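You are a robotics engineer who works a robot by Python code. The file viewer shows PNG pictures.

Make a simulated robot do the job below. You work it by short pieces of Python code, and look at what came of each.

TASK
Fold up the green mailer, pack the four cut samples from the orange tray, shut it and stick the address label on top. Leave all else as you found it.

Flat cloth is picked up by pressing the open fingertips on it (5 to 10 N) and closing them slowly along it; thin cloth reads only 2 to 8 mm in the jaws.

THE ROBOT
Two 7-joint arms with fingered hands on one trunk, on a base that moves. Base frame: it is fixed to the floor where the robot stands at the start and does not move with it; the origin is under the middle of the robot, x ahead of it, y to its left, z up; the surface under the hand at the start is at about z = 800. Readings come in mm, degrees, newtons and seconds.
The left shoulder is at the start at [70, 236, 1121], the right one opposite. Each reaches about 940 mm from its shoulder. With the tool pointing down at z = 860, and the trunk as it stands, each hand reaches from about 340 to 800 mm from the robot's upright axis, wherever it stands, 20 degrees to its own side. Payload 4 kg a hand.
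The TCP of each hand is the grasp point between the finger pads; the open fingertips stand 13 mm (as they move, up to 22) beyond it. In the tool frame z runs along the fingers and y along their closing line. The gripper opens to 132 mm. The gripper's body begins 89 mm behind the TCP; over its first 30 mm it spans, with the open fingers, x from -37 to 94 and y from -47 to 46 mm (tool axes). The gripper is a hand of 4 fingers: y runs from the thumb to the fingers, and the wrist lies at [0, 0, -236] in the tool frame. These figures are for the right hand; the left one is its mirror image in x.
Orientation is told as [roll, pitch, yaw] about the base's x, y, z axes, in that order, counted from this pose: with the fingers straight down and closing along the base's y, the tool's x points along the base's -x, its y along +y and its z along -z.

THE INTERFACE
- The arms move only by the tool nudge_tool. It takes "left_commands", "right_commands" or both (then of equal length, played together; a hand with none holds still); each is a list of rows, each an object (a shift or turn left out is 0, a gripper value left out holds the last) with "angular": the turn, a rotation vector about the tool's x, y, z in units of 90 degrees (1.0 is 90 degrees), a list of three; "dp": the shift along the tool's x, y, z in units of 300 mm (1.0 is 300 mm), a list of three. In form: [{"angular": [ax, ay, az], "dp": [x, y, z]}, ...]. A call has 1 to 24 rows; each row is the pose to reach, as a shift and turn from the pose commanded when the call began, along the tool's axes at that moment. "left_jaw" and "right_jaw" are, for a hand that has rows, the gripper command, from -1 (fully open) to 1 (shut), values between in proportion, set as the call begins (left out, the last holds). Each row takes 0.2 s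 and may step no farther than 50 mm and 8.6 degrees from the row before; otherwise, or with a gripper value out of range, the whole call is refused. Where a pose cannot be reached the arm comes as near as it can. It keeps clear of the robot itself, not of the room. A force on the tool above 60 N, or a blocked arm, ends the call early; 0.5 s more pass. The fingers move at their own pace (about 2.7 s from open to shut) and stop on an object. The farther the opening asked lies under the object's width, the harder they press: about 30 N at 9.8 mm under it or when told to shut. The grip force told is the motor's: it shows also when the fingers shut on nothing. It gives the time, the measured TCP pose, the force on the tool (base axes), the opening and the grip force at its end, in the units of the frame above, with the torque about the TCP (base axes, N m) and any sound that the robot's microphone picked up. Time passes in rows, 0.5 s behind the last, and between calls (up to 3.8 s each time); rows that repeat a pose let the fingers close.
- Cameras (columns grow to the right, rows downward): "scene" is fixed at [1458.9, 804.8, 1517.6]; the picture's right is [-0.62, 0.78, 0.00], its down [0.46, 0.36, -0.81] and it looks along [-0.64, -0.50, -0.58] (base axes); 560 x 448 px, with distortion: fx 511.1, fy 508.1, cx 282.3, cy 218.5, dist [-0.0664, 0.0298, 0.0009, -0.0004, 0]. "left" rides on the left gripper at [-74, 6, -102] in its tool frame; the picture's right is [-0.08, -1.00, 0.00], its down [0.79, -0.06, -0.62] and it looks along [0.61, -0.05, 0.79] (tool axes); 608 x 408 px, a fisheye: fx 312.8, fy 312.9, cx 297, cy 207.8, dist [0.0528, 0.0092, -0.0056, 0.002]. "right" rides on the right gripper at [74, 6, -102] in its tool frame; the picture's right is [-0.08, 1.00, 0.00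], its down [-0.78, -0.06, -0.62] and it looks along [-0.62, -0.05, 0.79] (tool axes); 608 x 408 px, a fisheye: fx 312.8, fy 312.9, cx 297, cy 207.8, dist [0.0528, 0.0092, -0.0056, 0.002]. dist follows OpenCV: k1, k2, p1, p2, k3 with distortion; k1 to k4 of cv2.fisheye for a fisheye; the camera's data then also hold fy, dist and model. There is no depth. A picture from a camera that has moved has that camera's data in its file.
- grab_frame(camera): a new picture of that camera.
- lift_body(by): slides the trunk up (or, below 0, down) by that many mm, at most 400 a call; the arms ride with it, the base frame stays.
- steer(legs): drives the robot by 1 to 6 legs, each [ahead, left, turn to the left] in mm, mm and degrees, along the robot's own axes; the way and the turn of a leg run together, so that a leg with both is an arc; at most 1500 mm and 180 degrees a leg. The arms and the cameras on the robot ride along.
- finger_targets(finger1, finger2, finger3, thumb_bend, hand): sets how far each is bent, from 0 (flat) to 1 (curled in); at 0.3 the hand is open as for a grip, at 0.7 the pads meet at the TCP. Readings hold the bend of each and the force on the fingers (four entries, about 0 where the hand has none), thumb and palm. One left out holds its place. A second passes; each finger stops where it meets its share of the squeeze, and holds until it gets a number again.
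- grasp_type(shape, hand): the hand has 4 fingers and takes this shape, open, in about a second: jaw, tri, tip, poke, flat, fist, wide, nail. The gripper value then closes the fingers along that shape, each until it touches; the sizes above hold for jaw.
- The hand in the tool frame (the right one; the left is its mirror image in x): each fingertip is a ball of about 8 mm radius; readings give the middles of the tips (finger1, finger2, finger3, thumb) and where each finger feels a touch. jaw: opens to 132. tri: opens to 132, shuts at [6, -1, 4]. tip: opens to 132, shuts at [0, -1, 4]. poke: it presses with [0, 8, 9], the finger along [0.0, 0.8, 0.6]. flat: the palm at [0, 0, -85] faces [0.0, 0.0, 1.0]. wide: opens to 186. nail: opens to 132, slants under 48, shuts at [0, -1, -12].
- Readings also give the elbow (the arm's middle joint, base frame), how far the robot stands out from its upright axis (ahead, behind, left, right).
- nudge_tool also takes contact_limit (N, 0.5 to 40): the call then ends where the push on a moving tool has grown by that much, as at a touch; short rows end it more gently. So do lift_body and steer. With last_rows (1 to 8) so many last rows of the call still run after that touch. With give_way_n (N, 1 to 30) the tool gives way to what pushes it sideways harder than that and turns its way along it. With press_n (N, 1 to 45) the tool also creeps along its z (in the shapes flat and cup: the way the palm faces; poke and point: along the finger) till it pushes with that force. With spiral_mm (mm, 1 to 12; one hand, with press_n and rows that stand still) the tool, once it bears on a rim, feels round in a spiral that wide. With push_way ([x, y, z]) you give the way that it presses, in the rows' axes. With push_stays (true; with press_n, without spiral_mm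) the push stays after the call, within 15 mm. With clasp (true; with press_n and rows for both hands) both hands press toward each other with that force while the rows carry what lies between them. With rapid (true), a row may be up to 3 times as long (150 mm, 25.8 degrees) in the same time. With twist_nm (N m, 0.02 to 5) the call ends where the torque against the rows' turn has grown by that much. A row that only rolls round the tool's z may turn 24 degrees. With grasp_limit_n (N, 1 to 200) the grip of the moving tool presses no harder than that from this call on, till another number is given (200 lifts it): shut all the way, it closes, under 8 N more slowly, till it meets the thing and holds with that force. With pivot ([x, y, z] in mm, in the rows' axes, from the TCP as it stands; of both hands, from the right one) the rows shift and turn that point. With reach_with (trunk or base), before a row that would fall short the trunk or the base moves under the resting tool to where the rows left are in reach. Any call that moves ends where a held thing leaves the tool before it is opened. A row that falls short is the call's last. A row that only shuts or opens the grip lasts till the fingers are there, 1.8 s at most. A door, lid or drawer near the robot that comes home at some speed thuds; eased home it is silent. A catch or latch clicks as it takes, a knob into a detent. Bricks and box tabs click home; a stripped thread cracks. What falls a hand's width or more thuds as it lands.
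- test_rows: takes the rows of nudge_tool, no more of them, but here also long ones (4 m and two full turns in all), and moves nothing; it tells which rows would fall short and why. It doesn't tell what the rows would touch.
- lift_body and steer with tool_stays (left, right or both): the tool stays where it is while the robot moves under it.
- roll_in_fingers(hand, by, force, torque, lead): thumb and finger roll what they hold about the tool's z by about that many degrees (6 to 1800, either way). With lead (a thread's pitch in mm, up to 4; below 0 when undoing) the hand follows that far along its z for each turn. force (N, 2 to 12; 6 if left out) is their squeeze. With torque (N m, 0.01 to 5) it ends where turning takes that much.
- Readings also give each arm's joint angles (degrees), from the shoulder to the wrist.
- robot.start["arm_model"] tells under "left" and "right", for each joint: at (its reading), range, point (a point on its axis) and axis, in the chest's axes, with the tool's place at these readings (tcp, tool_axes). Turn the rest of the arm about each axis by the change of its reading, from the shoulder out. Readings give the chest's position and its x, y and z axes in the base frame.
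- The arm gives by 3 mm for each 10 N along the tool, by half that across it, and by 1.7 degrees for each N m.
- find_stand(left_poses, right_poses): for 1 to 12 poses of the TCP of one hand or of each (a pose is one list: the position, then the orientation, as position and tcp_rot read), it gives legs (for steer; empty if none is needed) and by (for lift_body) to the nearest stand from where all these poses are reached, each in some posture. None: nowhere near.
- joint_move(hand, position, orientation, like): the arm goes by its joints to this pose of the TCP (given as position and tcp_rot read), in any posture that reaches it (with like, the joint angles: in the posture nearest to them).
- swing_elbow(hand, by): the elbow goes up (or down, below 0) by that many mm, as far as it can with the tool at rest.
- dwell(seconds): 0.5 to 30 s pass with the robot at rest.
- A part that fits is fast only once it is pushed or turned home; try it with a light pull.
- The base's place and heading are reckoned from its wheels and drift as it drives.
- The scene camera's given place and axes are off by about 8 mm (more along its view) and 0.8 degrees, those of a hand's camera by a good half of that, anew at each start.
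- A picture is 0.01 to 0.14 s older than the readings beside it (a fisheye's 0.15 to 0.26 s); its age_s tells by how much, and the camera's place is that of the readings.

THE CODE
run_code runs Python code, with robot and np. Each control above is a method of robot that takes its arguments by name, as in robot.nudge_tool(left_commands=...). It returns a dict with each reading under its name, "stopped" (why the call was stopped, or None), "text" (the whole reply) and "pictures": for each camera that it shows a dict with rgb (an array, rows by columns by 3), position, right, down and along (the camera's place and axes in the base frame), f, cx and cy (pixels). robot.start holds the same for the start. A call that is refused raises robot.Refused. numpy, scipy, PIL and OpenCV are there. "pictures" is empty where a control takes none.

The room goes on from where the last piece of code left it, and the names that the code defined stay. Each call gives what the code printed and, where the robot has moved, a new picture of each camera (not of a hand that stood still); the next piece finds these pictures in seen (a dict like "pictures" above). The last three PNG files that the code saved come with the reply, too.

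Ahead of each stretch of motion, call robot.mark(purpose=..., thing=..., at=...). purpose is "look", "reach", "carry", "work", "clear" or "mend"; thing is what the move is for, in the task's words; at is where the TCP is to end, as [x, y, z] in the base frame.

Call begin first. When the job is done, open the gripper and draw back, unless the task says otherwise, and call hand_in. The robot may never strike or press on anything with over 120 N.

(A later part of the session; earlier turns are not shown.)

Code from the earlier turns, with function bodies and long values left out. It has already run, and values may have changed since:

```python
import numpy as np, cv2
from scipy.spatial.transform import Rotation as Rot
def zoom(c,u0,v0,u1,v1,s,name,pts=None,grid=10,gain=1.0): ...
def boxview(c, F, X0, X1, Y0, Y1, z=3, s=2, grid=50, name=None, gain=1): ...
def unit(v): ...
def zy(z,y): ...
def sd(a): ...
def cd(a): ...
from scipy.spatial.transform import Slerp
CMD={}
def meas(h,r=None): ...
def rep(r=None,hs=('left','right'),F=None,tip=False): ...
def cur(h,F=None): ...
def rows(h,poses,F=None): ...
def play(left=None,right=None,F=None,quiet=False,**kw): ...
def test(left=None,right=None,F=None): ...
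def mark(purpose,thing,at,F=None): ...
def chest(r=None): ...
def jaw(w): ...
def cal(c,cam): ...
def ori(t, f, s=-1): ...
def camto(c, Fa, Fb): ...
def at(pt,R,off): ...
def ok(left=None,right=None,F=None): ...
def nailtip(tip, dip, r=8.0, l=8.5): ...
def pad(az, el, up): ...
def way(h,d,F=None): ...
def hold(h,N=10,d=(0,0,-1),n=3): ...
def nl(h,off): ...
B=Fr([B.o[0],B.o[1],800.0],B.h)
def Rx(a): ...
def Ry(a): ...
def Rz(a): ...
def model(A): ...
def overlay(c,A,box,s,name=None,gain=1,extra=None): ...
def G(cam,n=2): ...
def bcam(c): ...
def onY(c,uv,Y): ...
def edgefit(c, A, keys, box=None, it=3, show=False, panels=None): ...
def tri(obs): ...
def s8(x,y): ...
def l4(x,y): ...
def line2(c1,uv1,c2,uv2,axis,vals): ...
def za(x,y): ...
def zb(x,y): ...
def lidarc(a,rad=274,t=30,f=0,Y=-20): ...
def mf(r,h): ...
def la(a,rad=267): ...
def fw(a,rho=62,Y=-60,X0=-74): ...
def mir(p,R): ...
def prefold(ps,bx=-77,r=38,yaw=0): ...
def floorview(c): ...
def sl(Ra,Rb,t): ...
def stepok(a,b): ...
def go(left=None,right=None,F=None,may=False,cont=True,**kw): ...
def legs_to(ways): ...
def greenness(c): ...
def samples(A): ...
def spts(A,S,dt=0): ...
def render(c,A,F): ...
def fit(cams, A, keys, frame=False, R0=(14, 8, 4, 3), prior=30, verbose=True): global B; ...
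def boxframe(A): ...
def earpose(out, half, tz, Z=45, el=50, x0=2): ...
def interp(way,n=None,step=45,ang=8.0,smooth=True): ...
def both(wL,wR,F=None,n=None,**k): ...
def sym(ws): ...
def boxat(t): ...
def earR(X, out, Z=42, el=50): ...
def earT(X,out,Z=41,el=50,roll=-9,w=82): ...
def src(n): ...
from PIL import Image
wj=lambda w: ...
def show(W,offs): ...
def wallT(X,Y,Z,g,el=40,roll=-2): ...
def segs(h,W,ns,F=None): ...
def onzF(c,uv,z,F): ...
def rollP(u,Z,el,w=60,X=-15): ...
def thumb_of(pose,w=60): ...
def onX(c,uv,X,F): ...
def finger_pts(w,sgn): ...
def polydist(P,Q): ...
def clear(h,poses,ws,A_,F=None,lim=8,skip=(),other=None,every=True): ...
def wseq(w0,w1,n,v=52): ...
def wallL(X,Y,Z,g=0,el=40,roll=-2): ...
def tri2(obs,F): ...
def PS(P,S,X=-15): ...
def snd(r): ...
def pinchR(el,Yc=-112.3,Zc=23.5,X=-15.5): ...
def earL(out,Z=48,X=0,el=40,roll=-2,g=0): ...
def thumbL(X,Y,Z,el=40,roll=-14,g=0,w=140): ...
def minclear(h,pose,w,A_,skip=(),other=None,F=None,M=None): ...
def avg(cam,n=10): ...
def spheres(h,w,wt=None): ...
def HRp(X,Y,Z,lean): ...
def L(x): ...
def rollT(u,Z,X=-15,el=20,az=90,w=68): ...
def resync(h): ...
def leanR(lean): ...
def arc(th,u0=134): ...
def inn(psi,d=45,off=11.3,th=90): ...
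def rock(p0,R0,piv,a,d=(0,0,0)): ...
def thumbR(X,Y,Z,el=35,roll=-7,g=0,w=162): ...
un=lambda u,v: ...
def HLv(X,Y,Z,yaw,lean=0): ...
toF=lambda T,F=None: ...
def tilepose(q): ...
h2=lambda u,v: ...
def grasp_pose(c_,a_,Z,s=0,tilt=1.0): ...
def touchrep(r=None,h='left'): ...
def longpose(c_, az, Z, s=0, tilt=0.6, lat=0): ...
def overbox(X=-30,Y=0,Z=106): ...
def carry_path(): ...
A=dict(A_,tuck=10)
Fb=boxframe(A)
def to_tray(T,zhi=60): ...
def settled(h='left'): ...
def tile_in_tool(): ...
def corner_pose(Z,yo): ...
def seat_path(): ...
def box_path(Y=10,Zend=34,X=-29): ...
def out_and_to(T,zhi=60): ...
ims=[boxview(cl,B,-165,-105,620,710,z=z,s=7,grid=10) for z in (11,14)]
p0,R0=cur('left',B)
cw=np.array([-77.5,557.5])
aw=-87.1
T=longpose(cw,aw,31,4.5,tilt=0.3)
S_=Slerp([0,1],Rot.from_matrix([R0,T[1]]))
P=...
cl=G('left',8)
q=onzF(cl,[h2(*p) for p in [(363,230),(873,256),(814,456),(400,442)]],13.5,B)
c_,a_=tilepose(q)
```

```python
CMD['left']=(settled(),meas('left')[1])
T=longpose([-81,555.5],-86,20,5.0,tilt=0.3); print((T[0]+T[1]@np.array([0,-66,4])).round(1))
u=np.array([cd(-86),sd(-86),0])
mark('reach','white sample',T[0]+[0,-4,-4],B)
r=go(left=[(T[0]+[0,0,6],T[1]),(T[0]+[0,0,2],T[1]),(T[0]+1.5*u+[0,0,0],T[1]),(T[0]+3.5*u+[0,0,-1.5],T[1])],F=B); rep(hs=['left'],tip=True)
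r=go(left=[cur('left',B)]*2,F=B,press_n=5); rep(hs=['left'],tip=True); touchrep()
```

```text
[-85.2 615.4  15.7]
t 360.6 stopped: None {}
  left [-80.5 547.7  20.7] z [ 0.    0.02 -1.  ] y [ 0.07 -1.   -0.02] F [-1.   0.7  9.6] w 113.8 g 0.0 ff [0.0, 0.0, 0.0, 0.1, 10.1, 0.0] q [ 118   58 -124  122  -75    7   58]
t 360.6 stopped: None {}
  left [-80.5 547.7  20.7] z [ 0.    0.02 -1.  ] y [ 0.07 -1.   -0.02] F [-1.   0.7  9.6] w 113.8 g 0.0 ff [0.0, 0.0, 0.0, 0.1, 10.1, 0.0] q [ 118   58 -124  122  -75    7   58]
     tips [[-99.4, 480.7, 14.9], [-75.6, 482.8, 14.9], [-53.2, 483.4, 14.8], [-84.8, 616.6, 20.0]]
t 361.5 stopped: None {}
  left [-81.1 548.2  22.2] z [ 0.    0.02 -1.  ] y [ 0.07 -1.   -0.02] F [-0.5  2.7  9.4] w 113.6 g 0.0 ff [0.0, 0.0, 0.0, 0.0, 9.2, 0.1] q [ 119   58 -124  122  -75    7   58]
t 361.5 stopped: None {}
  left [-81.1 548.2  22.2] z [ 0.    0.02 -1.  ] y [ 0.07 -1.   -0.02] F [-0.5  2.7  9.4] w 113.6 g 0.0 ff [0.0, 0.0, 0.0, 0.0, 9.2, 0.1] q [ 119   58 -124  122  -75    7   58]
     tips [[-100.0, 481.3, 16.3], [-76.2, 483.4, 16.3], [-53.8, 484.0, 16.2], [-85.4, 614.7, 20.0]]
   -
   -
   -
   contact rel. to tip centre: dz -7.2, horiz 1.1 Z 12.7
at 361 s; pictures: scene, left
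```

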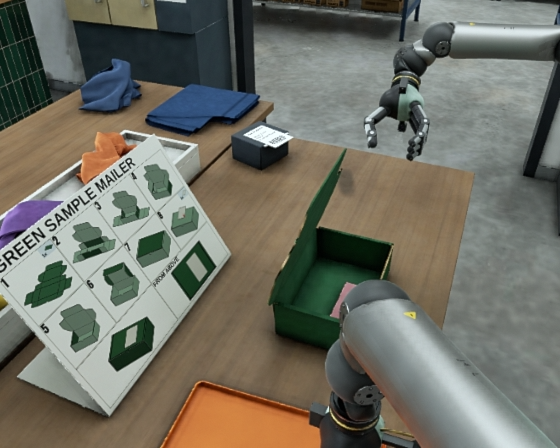

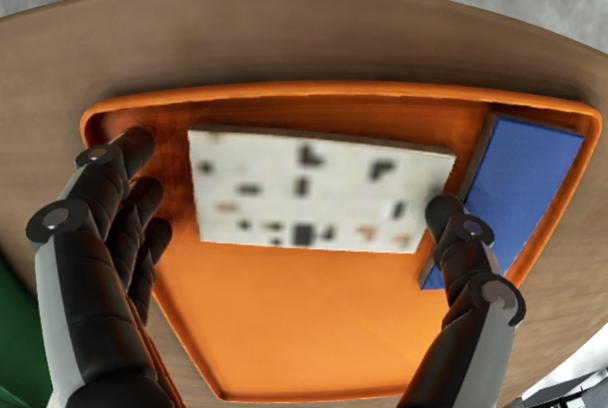

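```python
p0,R0=cur('left',B); R0=T[1]
r=go(left=[(p0+s*u+[0,0,dz],R0) for s,dz in ((1.5,1),(3,1),(4.5,0),(5,-1),(5,-2))],F=B,press_n=5); rep(hs=['left'],tip=True); touchrep()
cl=G('left',8); zoom(cl,100,80,560,320,2.6,'l.png',gain=1.3);
```

```text
t 363.0 stopped: None {}
  left [-79.6 542.6  22.8] z [-0.    0.01 -1.  ] y [ 0.07 -1.   -0.01] F [-0.5  0.7  8.7] w 112.8 g 0.0 ff [0.0, 0.0, 0.0, 0.0, 8.1, 0.0] q [ 118   58 -124  122  -75    7   59]
t 363.0 stopped: None {}
  left [-79.6 542.6  22.8] z [-0.    0.01 -1.  ] y [ 0.07 -1.   -0.01] F [-0.5  0.7  8.7] w 112.8 g 0.0 ff [0.0, 0.0, 0.0, 0.0, 8.1, 0.0] q [ 118   58 -124  122  -75    7   59]
     tips [[-98.4, 475.6, 17.6], [-74.6, 477.7, 17.4], [-52.2, 478.4, 17.3], [-83.1, 605.9, 19.3]]
   -
   -
   -
   contact rel. to tip centre: dz -6.9, horiz 2.9 Z 12.3
at 363 s; pictures: scene, left, l.png
```

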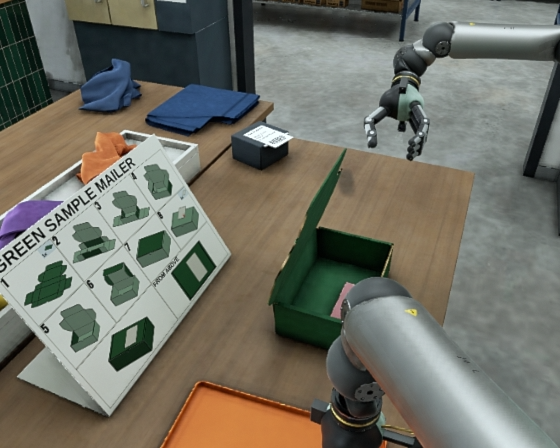

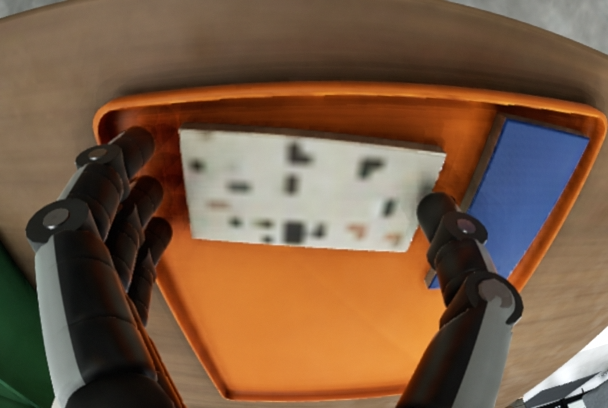

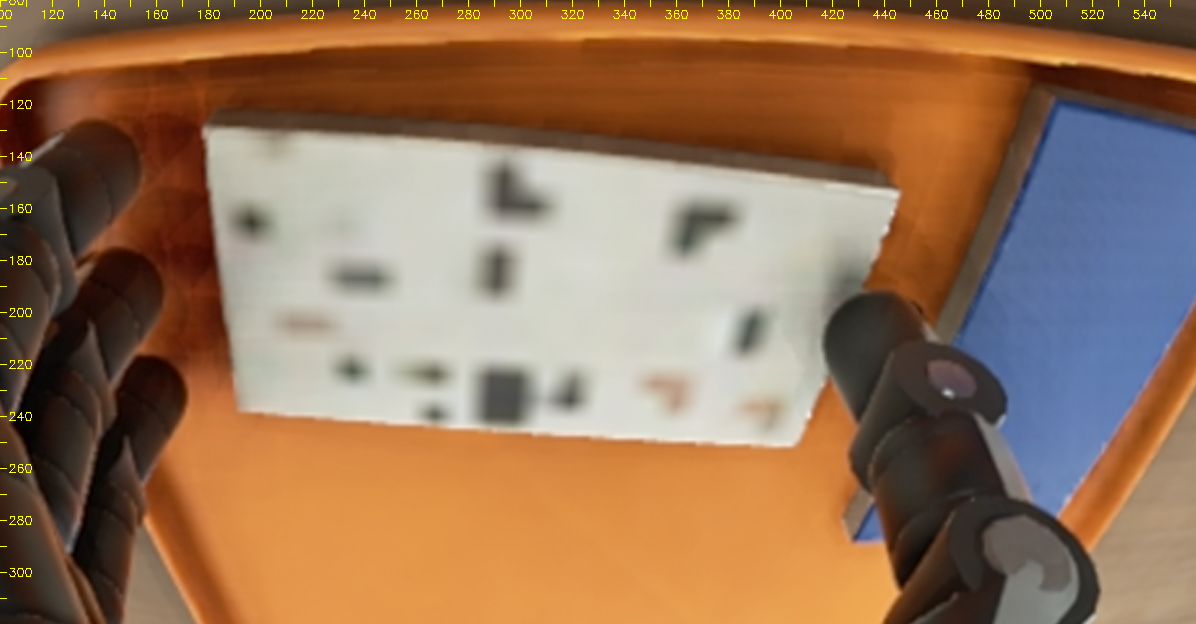

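```python
q=onzF(cl,[(179,129),(446,153),(406,251),(191,237.5)],13.3,B); c_,a_=tilepose(q); print(q.round(1),c_,a_)
print('cmd',cur('left',B)[0],B.l(settled()))
T=longpose(c_+[2.5,0],a_-1,19,0,tilt=0.3); print([(T[0]+T[1]@np.array(v)).round(1) for v in ([23,65,5],[-23,65,5],[0,-67,4])])
r=go(left=[(0.6*cur('left',B)[0]+0.4*T[0]+[0,0,5],T[1]),(T[0]+[0,0,5],T[1]),(T[0]+[0,0,1],T[1]),(T[0]+[0,0,-1],T[1])],F=B,left_jaw=wj(114)); rep(hs=['left'],tip=True)
```

```text
[[-105.7  491.7   13.3]
 [-111.3  599.2   13.3]
 [ -54.2  602.2   13.3]
 [ -48.7  493.6   13.3]] [-80.  546.7] -87.0376925320254
cmd [-79.6 542.5  20.2] [-78.4 541.7  22.7]
[array([-52.2, 481.5,  14.3]), array([-98.2, 479.9,  14.3]), array([-79.7, 612.7,  14.7])]
t 364.4 stopped: None {}
  left [-78.4 546.6  18.9] z [-0.   -0.01 -1.  ] y [ 0.04 -1.    0.01] F [ 0.2  0.1 -0.2] w 113.5 g 0.0 ff [0.0, 0.0, 0.0, 0.1, 0.1, 0.0] q [ 118   59 -124  122  -74    7   56]
t 364.4 stopped: None {}
  left [-78.4 546.6  18.9] z [-0.   -0.01 -1.  ] y [ 0.04 -1.    0.01] F [ 0.2  0.1 -0.2] w 113.5 g 0.0 ff [0.0, 0.0, 0.0, 0.1, 0.1, 0.0] q [ 118   59 -124  122  -74    7   56]
     tips [[-99.3, 480.2, 14.7], [-75.4, 481.6, 14.6], [-53.0, 481.5, 14.4], [-81.5, 613.5, 13.7]]
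at 364 s; pictures: scene, left
```

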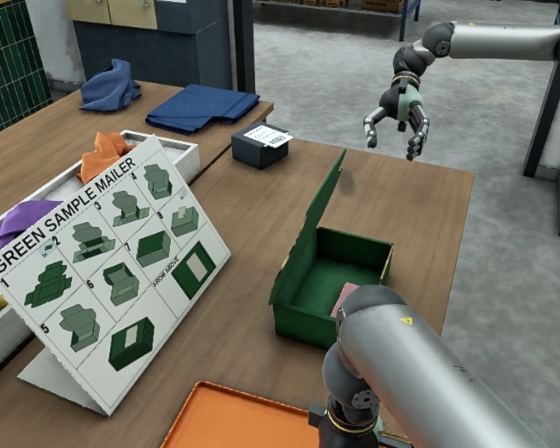

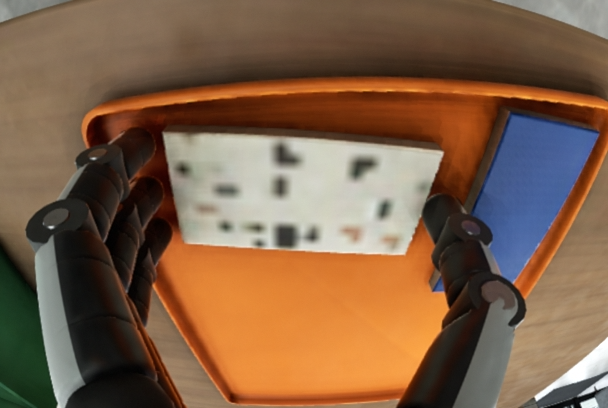

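```python
p0,R0=cur('left',B)
r=go(left=[(p0+[0,0,-1.5],R0)]*2,F=B,press_n=6); rep(hs=['left'],tip=True)
r=go(left=[cur('left',B)]*4,F=B,left_jaw=1,grasp_limit_n=10,press_n=5); rep(hs=['left'],tip=True); touchrep()
c0=G('left',4)
```

```text
t 365.3 stopped: None {}
  left [-78.2 545.2  15.9] z [ 0.   -0.01 -1.  ] y [ 0.03 -1.    0.01] F [-0.6  0.6  6. ] w 113.0 g 0.1 ff [0.2, 1.4, 1.8, 0.1, 2.8, 0.0] q [ 117   59 -124  122  -74    7   56]
t 365.3 stopped: None {}
  left [-78.2 545.2  15.9] z [ 0.   -0.01 -1.  ] y [ 0.03 -1.    0.01] F [-0.6  0.6  6. ] w 113.0 g 0.1 ff [0.2, 1.4, 1.8, 0.1, 2.8, 0.0] q [ 117   59 -124  122  -74    7   56]
     tips [[-99.2, 478.9, 11.7], [-75.4, 480.2, 11.7], [-52.9, 480.0, 11.6], [-79.8, 612.7, 12.4]]
t 366.6 stopped: None {}
  left [-77.5 545.1  16.6] z [ 0.   -0.01 -1.  ] y [ 0.04 -1.    0.01] F [ 1.4 -0.4  7.4] w 103.4 g 9.8 ff [2.0, 2.9, 2.5, 0.0, 6.0, 0.0] q [ 117   59 -124  122  -74    7   56]
t 366.6 stopped: None {}
  left [-77.5 545.1  16.6] z [ 0.   -0.01 -1.  ] y [ 0.04 -1.    0.01] F [ 1.4 -0.4  7.4] w 103.4 g 9.8 ff [2.0, 2.9, 2.5, 0.0, 6.0, 0.0] q [ 117   59 -124  122  -74    7   56]
     tips [[-98.5, 484.5, 12.8], [-74.9, 485.6, 12.9], [-52.9, 487.6, 12.5], [-79.6, 611.0, 13.0]]
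   contact rel. to tip centre: dz -5.3, horiz 2.6 Z 7.5
   contact rel. to tip centre: dz -6.8, horiz 2.3 Z 6.1
   contact rel. to tip centre: dz -3.4, horiz 1.7 Z 9.0
   contact rel. to tip centre: dz -4.5, horiz 2.1 Z 8.5
at 367 s; pictures: scene, left
```

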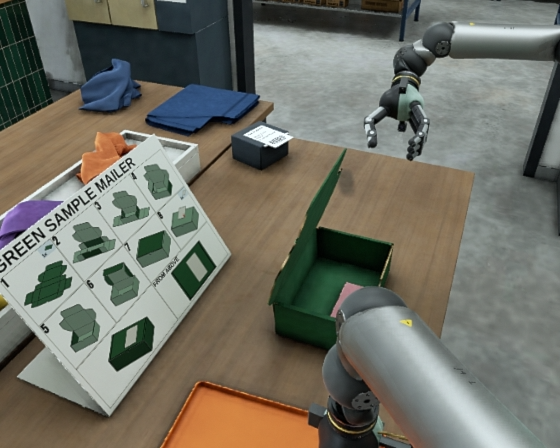

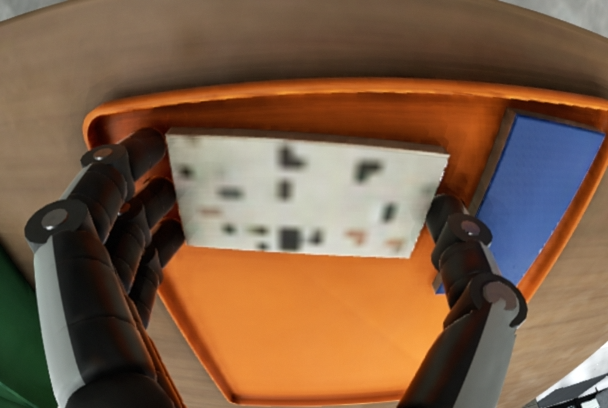

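```python
def corner_pose(Z,yo):
    R=zy([0,0,-1],[cd(-36),sd(-36),0]); return at([-99.1,467.6,Z],R,[0,yo,0])
def seat_path(zs=(28,24,20,16)):
    p0,R0=cur('left',B); yo=tile_in_tool(); T=corner_pose(34,yo)
    P=[(p0+[0,0,5],R0),(np.r_[p0[:2],27],R0)]
    P+=interp([P[-1],(np.r_[0.9*p0[:2]+0.1*T[0][:2],35],Slerp([0,1],Rot.from_matrix([R0,T[1]]))(0.14).as_matrix()),T],step=40,ang=8.3)
    return P+[corner_pose(z,yo) for z in zs]
P=seat_path(); print(len(P))
mark('carry','white sample',P[-1][0],B)
r=go(left=P,F=B,cont=False,may=True); rep(hs=['left'],tip=True); touchrep()
cl=G('left',8)
def cmp_depth(c0,cl):
    a=zoom(c0,140,100,220,270,5,None,gain=1.5); b=zoom(cl,140,100,220,270,5,None,gain=1.5); c=zoom(c0,390,120,470,290,5,None,gain=1.5); d=zoom(cl,390,120,470,290,5,None,gain=1.5)
    Image.fromarray(np.hstack([a,b,c,d])).save('a.png')
cmp_depth(c0,cl)
```

```text
13
t 369.6 stopped: None {}
  left [-96.3 464.7  20.7] z [-0.  0. -1.] y [ 0.81 -0.59 -0.  ] F [-1.8 -0.2 10.7] w 100.5 g 9.7 ff [3.1, 4.0, 3.7, 0.1, 11.2, 0.0] q [ 116   48 -121  129  -71    7  125]
t 369.6 stopped: None {}
  left [-96.3 464.7  20.7] z [-0.  0. -1.] y [ 0.81 -0.59 -0.  ] F [-1.8 -0.2 10.7] w 100.5 g 9.7 ff [3.1, 4.0, 3.7, 0.1, 11.2, 0.0] q [ 116   48 -121  129  -71    7  125]
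     tips [[-64.7, 412.4, 15.7], [-50.3, 431.0, 15.6], [-36.3, 449.8, 15.2], [-149.4, 504.0, 18.1]]
   contact rel. to tip centre: dz 0.2, horiz 5.4 Z 15.9
   contact rel. to tip centre: dz 0.6, horiz 5.6 Z 16.2
   contact rel. to tip centre: dz 0.8, horiz 6.2 Z 16.0
   contact rel. to tip centre: dz 2.4, horiz 7.0 Z 20.5
at 370 s; pictures: scene, left, a.png
```

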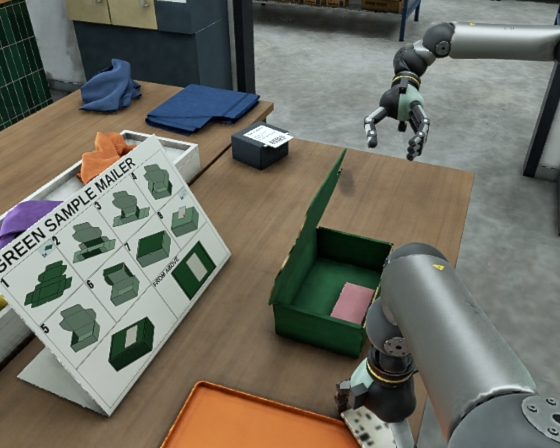

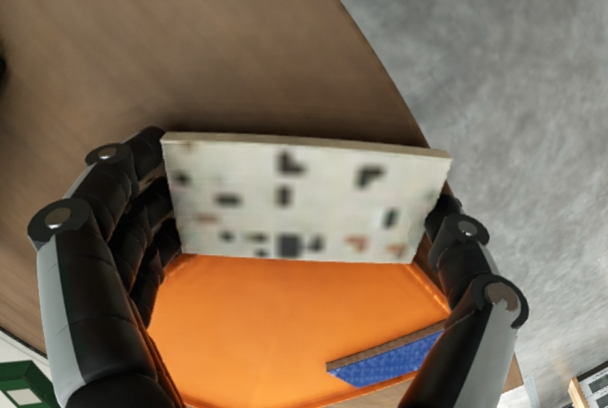

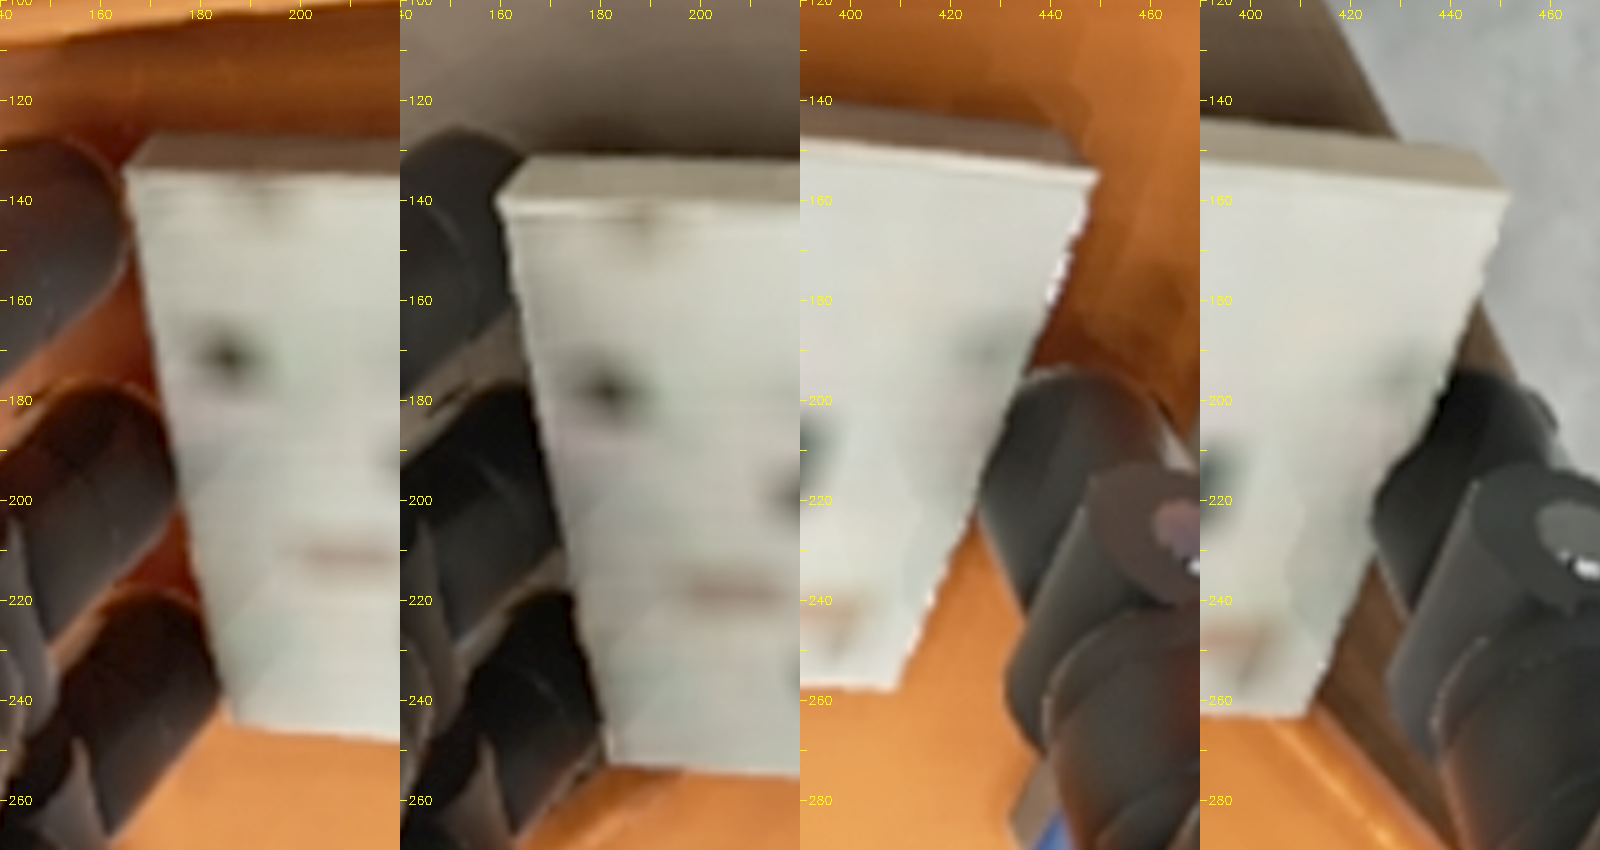

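```python
p0,R0=cur('left',B); R1=R0@Rx(-1.5); print((R1@[0,-60,0])[2])
mark('work','white sample',p0+[0,0,-3],B)
r=go(left=[(p0+[0,0,-2],R1),(p0+[0,0,-3.5],R1)],F=B,cont=False,may=True); rep(hs=['left'],tip=True); touchrep()
cl=G('left',8); cmp_depth(c0,cl)
```

```text
-1.5706168984723892
t 370.4 stopped: None {}
  left [-98.  465.9  14.6] z [ 0.02 -0.01 -1.  ] y [ 0.81 -0.59  0.02] F [-2.3  0.6  4.4] w 100.0 g 9.8 ff [2.6, 2.4, 2.2, 0.0, 9.6, 0.1] q [ 116   50 -121  130  -70    5  125]
t 370.4 stopped: None {}
  left [-98.  465.9  14.6] z [ 0.02 -0.01 -1.  ] y [ 0.81 -0.59  0.02] F [-2.3  0.6  4.4] w 100.0 g 9.8 ff [2.6, 2.4, 2.2, 0.0, 9.6, 0.1] q [ 116   50 -121  130  -70    5  125]
     tips [[-66.2, 413.5, 10.9], [-53.1, 433.0, 10.7], [-40.2, 452.0, 11.4], [-150.4, 503.8, 10.2]]
   contact rel. to tip centre: dz 8.0, horiz 3.3 Z 18.9
   contact rel. to tip centre: dz 7.9, horiz 3.1 Z 18.6
   contact rel. to tip centre: dz 10.6, horiz 1.5 Z 21.9
   contact rel. to tip centre: dz 7.0, horiz 6.7 Z 17.2
at 370 s; pictures: scene, left, a.png
```

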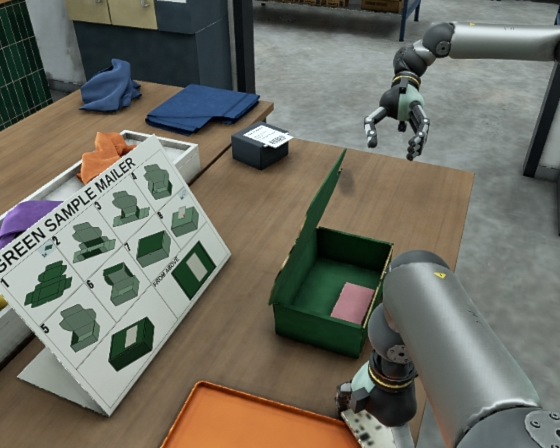

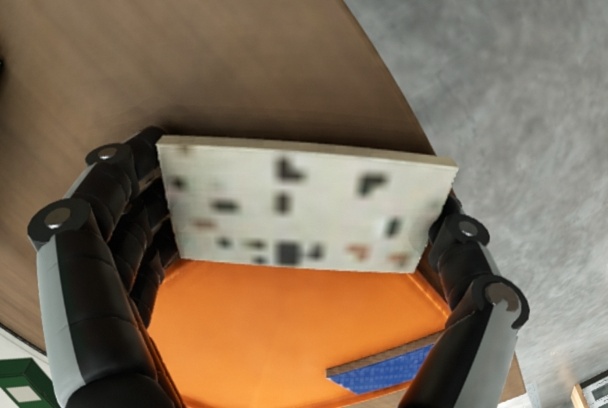

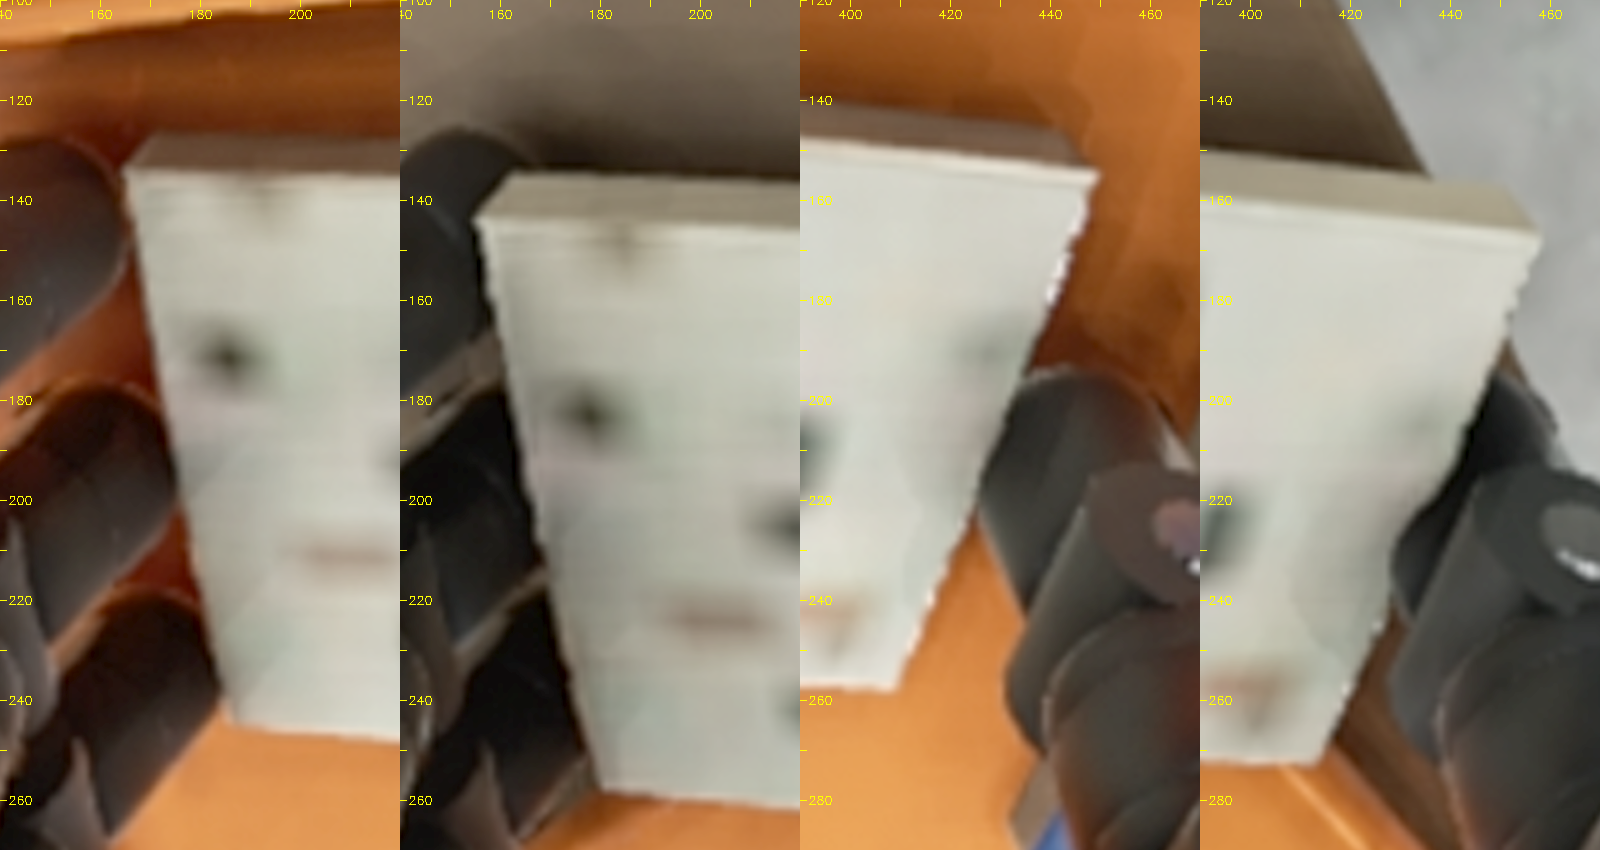

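```python
def box_path2(Y=12,Zend=40,X=-30):
    p0,R0=cur('left',Fb); T=HLv(X,Y,Zend,0); S_=Slerp([0,1],Rot.from_matrix([R0,T[1]])); S=lambda t:S_(t).as_matrix()
    W=[(p0+[3,-2,26],R0),(np.array([-105,235,82.]),S(0.35)),(np.array([-60,185,111.]),S(0.75)),(np.array([-39,90,112.]),S(1)),(np.array([X-4,Y+6,100.]),S(1)),(np.array([X,Y,68.]),S(1)),T]
    return [(p0+[0,0,8],R0)]+interp([(p0+[0,0,8],R0)]+W,step=38,ang=7.5)
P=box_path2(); clear('left',P,102,A,lim=14,every=False,other=[(cur('right',Fb),60)]); print(len(P))
mark('carry','white sample',P[-1][0]+[0,0,-14],Fb)
r=go(left=P,F=Fb,cont=False,may=True); rep(hs=['left'],F=Fb,tip=True); touchrep(); snd(r)
def lower_release(n=16,tilt=0):
    CMD['left']=meas('left'); p0,R0=cur('left',Fb); R1=Rx(tilt)@R0
    r=go(left=[(p0+[0,0,-z],R1) for z in np.arange(4,n+0.1,3)],F=Fb,contact_limit=2.5,cont=False); rep(hs=['left'],F=Fb,tip=True)
    r=go(left=[cur('left',Fb)]*2,F=Fb,left_jaw=wj(120)); snd(r)
cl=G('left',4); Image.fromarray(cl['rgb']).resize((1216,816),Image.BICUBIC).save('l.png')
```

```text
0 [-137  253   20] w102 table:th.0 7
11 [-30  12  76] w102 tuck:wrist 12
12 [-30  12  40] w102 wF:f1.3 13; tuck:wrist 3
13
t 373.5 stopped: None {}
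  left [-33.7  11.1  38.1] z [-0.01  0.   -1.  ] y [ 0.01 -1.   -0.  ] F [-0.6 -0.5 -0.4] w 99.0 g 10.5 ff [3.3, 3.4, 3.3, 0.0, 10.5, 0.1] q [ 113    5 -117   92  -65   22   87]
t 373.5 stopped: None {}
  left [-33.7  11.1  38.1] z [-0.01  0.   -1.  ] y [ 0.01 -1.   -0.  ] F [-0.6 -0.5 -0.4] w 99.0 g 10.5 ff [3.3, 3.4, 3.3, 0.0, 10.5, 0.1] q [ 113    5 -117   92  -65   22   87]
     tips [[-56.9, -45.5, 33.3], [-33.4, -44.5, 33.0], [-10.5, -43.6, 33.6], [-33.6, 74.8, 35.3]]
   contact rel. to tip centre: dz 7.9, horiz 4.1 Z 41.2
   contact rel. to tip centre: dz 9.0, horiz 2.6 Z 42.0
   contact rel. to tip centre: dz 10.9, horiz 1.3 Z 44.5
   contact rel. to tip centre: dz 7.0, horiz 7.0 Z 42.3
SOUND: []
at 374 s; pictures: scene, left, l.png
```

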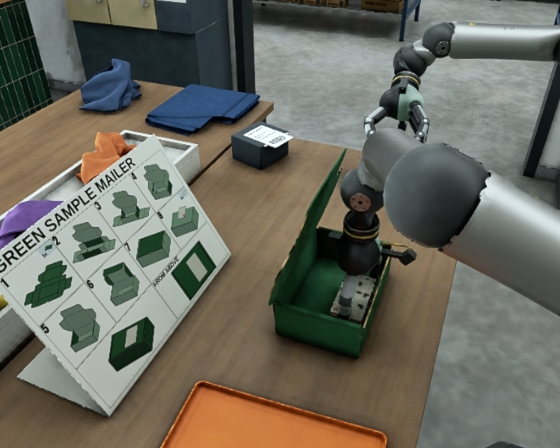

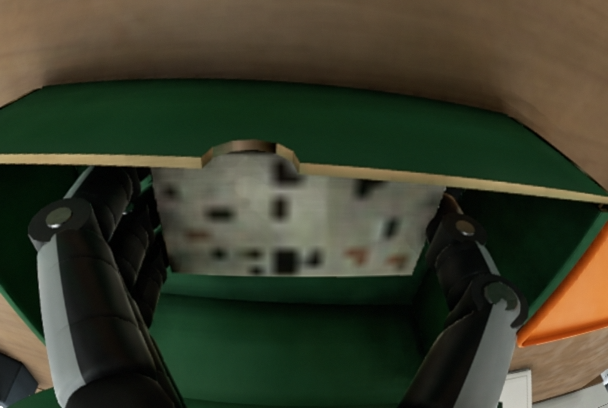

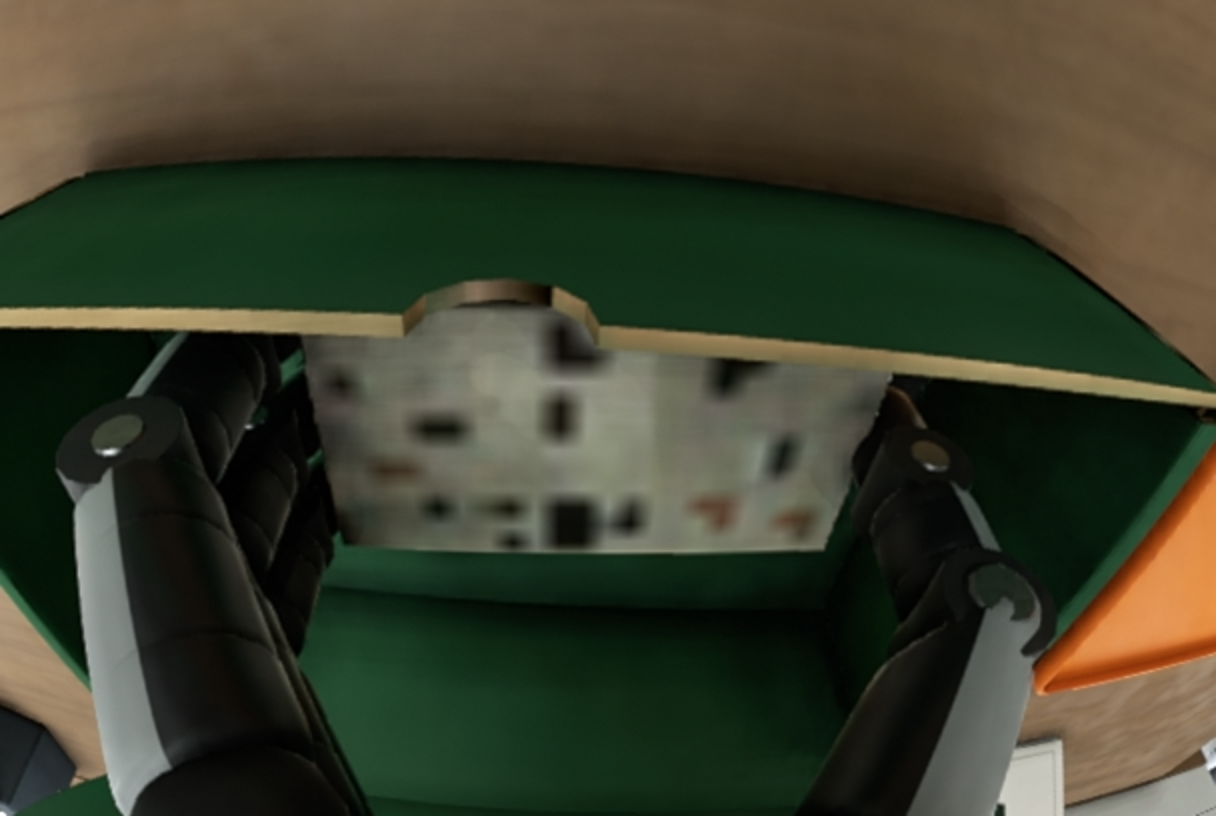

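```python
CMD['left']=(settled(),meas('left')[1]); p0,R0=cur('left',Fb); print(p0)
r=go(left=[(np.array([-30.5,p0[1]+0.5,z]),R0) for z in (33,29,26,23,20)],F=Fb,contact_limit=2.5,cont=False); rep(hs=['left'],F=Fb,tip=True)
r=go(left=[cur('left',Fb)]*2,F=Fb,left_jaw=wj(120)); snd(r)
```

```text
[-32.7  10.2  36.8]
t 374.8 stopped: stopped in row 4 (left hand): the force on the tool changed by as much as was asked; the commanded pose now lies on the row's line, as far along as the tool got {}
  left [-28.6  10.9  30. ] z [-0.01  0.   -1.  ] y [-0. -1. -0.] F [-0.4  0.2  0.5] w 99.0 g 10.0 ff [3.6, 3.9, 4.0, 0.0, 10.4, 0.0] q [ 112    4 -117   91  -64   22   86]
t 374.8 stopped: stopped in row 4 (left hand): the force on the tool changed by as much as was asked; the commanded pose now lies on the row's line, as far along as the tool got {}
  left [-28.6  10.9  30. ] z [-0.01  0.   -1.  ] y [-0. -1. -0.] F [-0.4  0.2  0.5] w 99.0 g 10.0 ff [3.6, 3.9, 4.0, 0.0, 10.4, 0.0] q [ 112    4 -117   91  -64   22   86]
     tips [[-52.3, -45.5, 25.3], [-28.8, -44.7, 24.9], [-6.2, -46.0, 24.5], [-28.0, 74.6, 27.2]]
t 377.0 stopped: None {}
  left [-29.1  11.3  30.7] z [-0.01  0.01 -1.  ] y [-0.   -1.   -0.01] F [ 0.2 -0.3 -0.6] w 120.3 g 0.1 ff [0.0, 0.0, 0.1, 0.0, 0.0, 0.1] q [ 112    4 -117   91  -64   22   86]
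SOUND: []
at 377 s; pictures: scene, left
```

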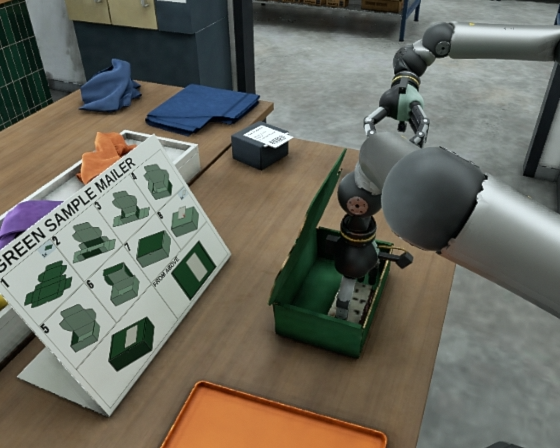

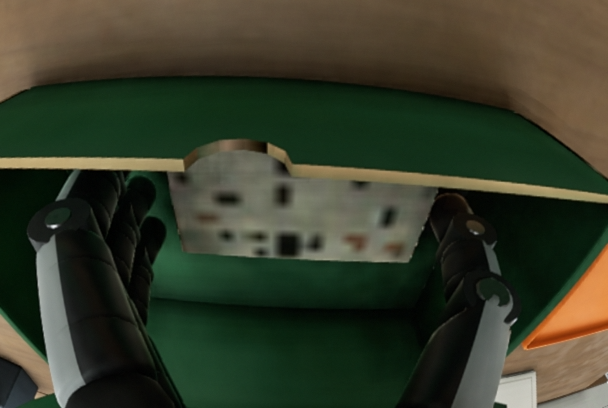

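```python
CMD['left']=(settled(),meas('left')[1])
cb=np.array([-83.5,653.5]); ab=5.0; ub=np.array([cd(ab),sd(ab)])
T=longpose(cb+20*ub,ab-90,32,3.0,tilt=0.3)
P=out_and_to(T); clear('left',P,[max(68,120-14*(i+1)) for i in range(len(P))],A,lim=8,every=False); print(len(P))
# keep the fingers open until they are above the stack
mark('reach','blue sample',T[0]+[0,0,-13],B)
r=go(left=P[:2],F=Fb)
r=go(left=P[2:],F=Fb,left_jaw=wj(67)); rep(hs=['left'],tip=True); print(cur('left',B)[0],B.l(settled()))
cl=G('left',8); Image.fromarray(cl['rgb']).resize((1216,816),Image.BICUBIC).save('l.png')
```

```text
0 [-29  12  41] w106 tuck:wrist 0
13
t 378.0 stopped: None {}
  left [-33.5  12.9  82.9] z [ 0.  0. -1.] y [ 0. -1.  0.] F [0.7 0.1 0.1] w 120.3 g 0.0 ff [0.0, 0.1, 0.0, 0.0, 0.0, 0.1] q [ 117    6 -114   92  -68   26   86]
t 381.2 stopped: None {}
  left [-85.5 434.7  32. ] z [-0.   -0.01 -1.  ] y [-0.02 -1.    0.01] F [-0.3  0.7  0.1] w 66.8 g 0.0 ff [0.0, 0.0, 0.0, 0.0, 0.0, 0.0] q [ 130   64 -138  110  -74   12   39]
t 381.2 stopped: None {}
  left [-63.7 651.6  32. ] z [ 0.   -0.01 -1.  ] y [ 0.09 -1.    0.01] F [-0.4  0.7  0.1] w 66.8 g 0.0 ff [0.0, 0.0, 0.0, 0.0, 0.0, 0.0] q [ 130   64 -138  110  -74   12   39]
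     tips [[-83.5, 609.0, 27.9], [-59.8, 610.3, 28.2], [-37.5, 613.3, 27.6], [-67.5, 693.7, 26.9]]
[-63.2 651.3  32. ] [-62.6 650.8  32. ]
at 381 s; pictures: scene, left, l.png
```

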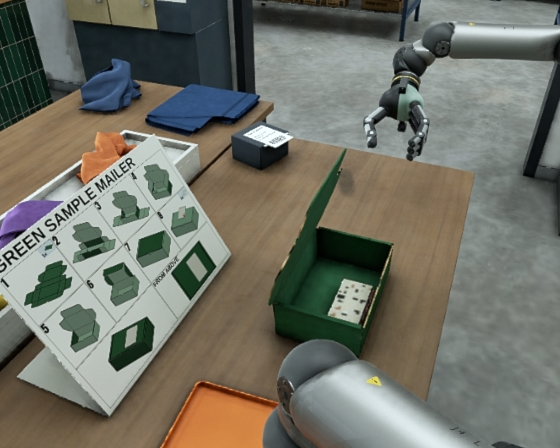

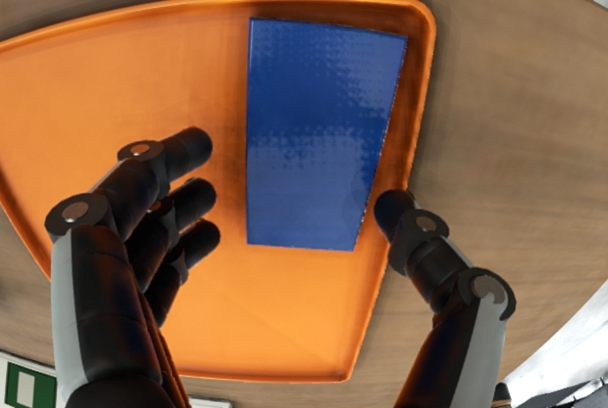

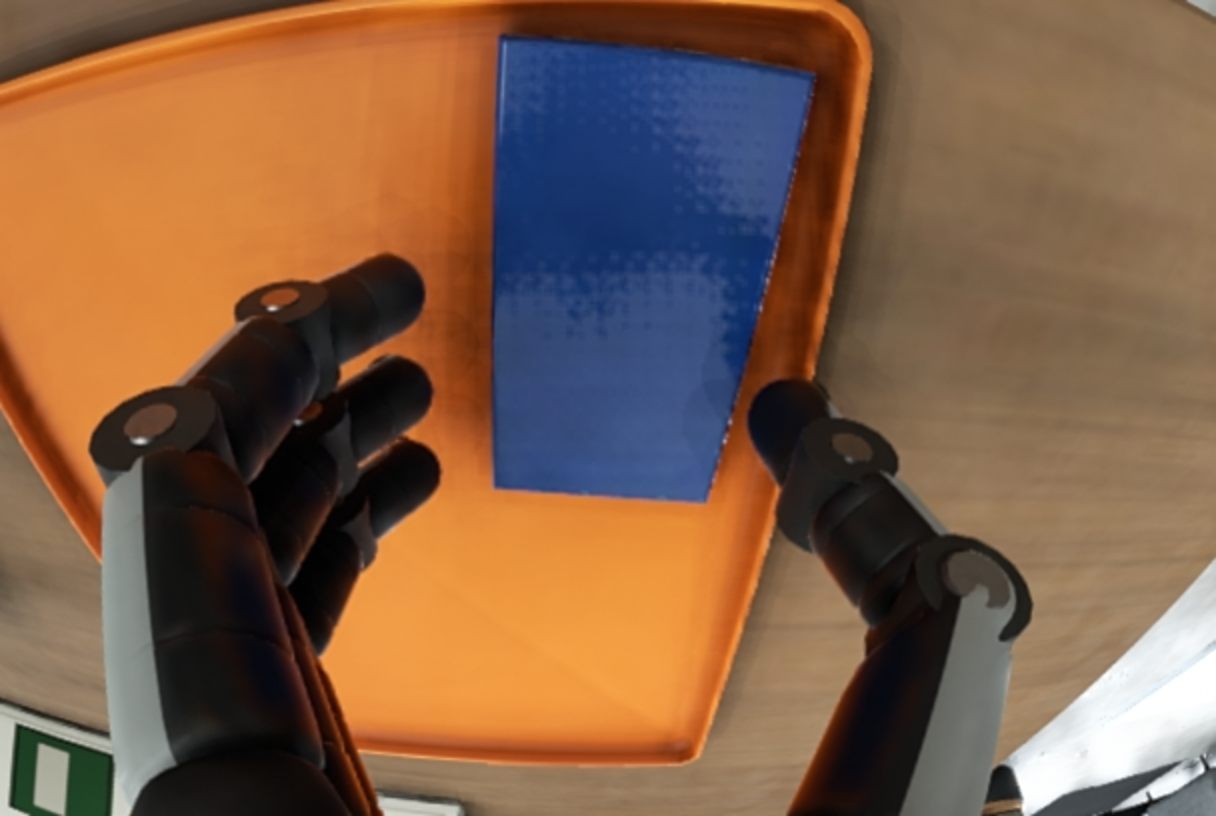

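```python
q=onzF(cl,[h2(*p) for p in [(500,37),(815,74),(707,502),(494,488)]],13.3,B); c_,a_=tilepose(q); print(q.round(1),c_,a_,np.linalg.norm(np.diff(np.vstack([q,q[:1]]),axis=0),axis=1).round(1))
print('rim outer',onzF(cl,[h2(835,290),h2(820,370),h2(776,520),h2(760,580)],16.5,B).round(1))
boxview(cl,B,-120,0,660,720,z=16.5,s=8,grid=10,name='b.png',gain=1.3);
```

```text
[[-131.3  622.2   13.3]
 [-135.9  678.8   13.3]
 [ -27.7  687.4   13.3]
 [ -22.9  630.3   13.3]] [-79.5 654.7] 4.399576899832425 [ 56.9 108.6  57.2 108.7]
rim outer [[-95.4 696.1  16.5]
 [-75.7 700.2  16.5]
 [-26.9 707.3  16.5]
 [ -0.3 712.3  16.5]]
at 381 s; pictures: b.png
```

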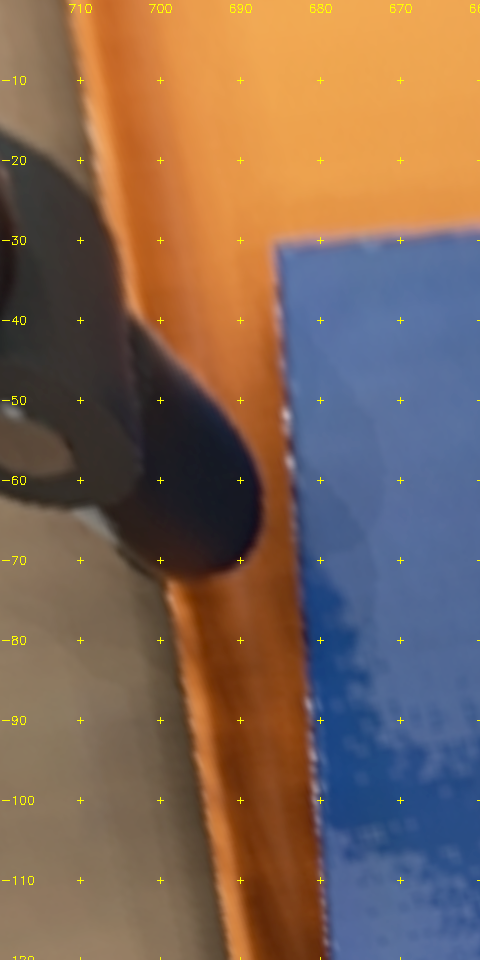

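```python
CMD['left']=(settled(),meas('left')[1])
R0=longpose([0,0],a_-90,0,tilt=0.6)[1]
def th_at(X,Y,Z,w=67): return at([X,Y,Z],R0,[0,-(w/2+10),4])
P=[th_at(-60,692.5,23),th_at(-57,692,18),th_at(-56.5,691,15.5),th_at(-56.5,689.5,14.5)]
r=go(left=P,F=B); rep(hs=['left'],tip=True); touchrep()
```

```text
t 382.6 stopped: None {}
  left [-52.9 647.7  18.6] z [-0.   -0.01 -1.  ] y [ 0.08 -1.    0.01] F [-0.6  1.1  0.1] w 67.3 g 0.0 ff [0.1, 0.0, 0.0, 0.0, 0.6, 0.1] q [ 124   64 -133  108  -74   10   38]
t 382.6 stopped: None {}
  left [-52.9 647.7  18.6] z [-0.   -0.01 -1.  ] y [ 0.08 -1.    0.01] F [-0.6  1.1  0.1] w 67.3 g 0.0 ff [0.1, 0.0, 0.0, 0.0, 0.6, 0.1] q [ 124   64 -133  108  -74   10   38]
     tips [[-73.1, 605.2, 14.5], [-49.3, 606.4, 14.8], [-27.0, 609.1, 14.1], [-55.6, 691.1, 14.3]]
   -
   -
   -
   contact rel. to tip centre: dz -1.9, horiz 8.5 Z 12.4
at 383 s; pictures: scene, left
```

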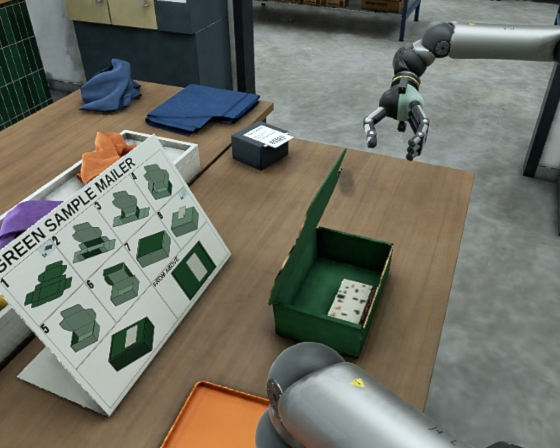

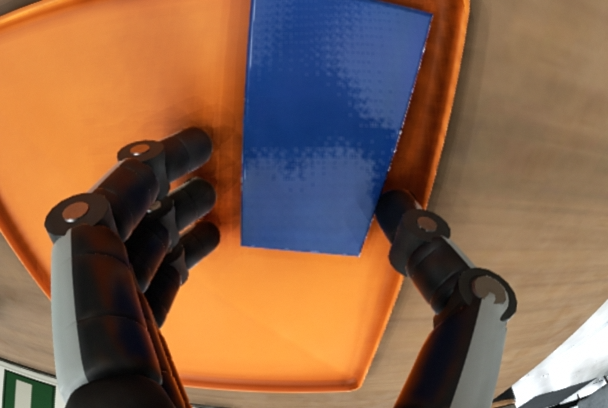

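```python
p0,R0=cur('left',B)
mark('work','blue sample',p0+[62,-24,0],B)
r=go(left=[(p0,R0)]*3,F=B,left_jaw=1,grasp_limit_n=8); touchrep()
P=[(p0+[62*t,-24*t,0.3],Rz(14*t)@R0) for t in (0.08,0.28,0.55,0.82,1)]
r=go(left=P,F=B,cont=False,may=True); rep(hs=['left'],tip=True); touchrep()
cl=G('left',8); Image.fromarray(cl['rgb']).resize((1216,816),Image.BICUBIC).save('l.png')
```

```text
t 384.5 stopped: None {}
  left [-53.3 648.3  18.7] z [-0.   -0.01 -1.  ] y [ 0.08 -1.    0.01] F [ 0.6 -0.5 -0.2] w 53.1 g 8.2 ff [1.8, 2.0, 2.1, 0.1, 6.1, 0.1] q [ 124   64 -133  108  -74   10   38]
   contact rel. to tip centre: dz -2.4, horiz 6.5 Z 12.0
   contact rel. to tip centre: dz -1.9, horiz 6.5 Z 12.0
   contact rel. to tip centre: dz -2.4, horiz 6.1 Z 11.8
   contact rel. to tip centre: dz -2.8, horiz 7.5 Z 12.8
t 386.6 stopped: None {}
  left [  6.6 623.6  19.2] z [ 0. -0. -1.] y [ 0.31 -0.95  0.01] F [ 1.2 -1.5  2.4] w 52.9 g 5.5 ff [1.7, 1.7, 1.8, 0.0, 5.3, 0.0] q [ 118   53 -129   97  -72   14   53]
t 386.6 stopped: None {}
  left [  6.6 623.6  19.2] z [ 0. -0. -1.] y [ 0.31 -0.95  0.01] F [ 1.2 -1.5  2.4] w 52.9 g 5.5 ff [1.7, 1.7, 1.8, 0.0, 5.3, 0.0] q [ 118   53 -129   97  -72   14   53]
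     tips [[-7.2, 591.3, 15.3], [14.7, 597.9, 14.2], [37.9, 604.7, 14.6], [-6.6, 665.4, 16.1]]
   contact rel. to tip centre: dz -3.1, horiz 5.9 Z 12.2
   contact rel. to tip centre: dz -1.7, horiz 5.2 Z 12.5
   contact rel. to tip centre: dz -2.0, horiz 5.8 Z 12.6
   contact rel. to tip centre: dz -5.3, horiz 6.9 Z 10.8
at 387 s; pictures: scene, left, l.png
```

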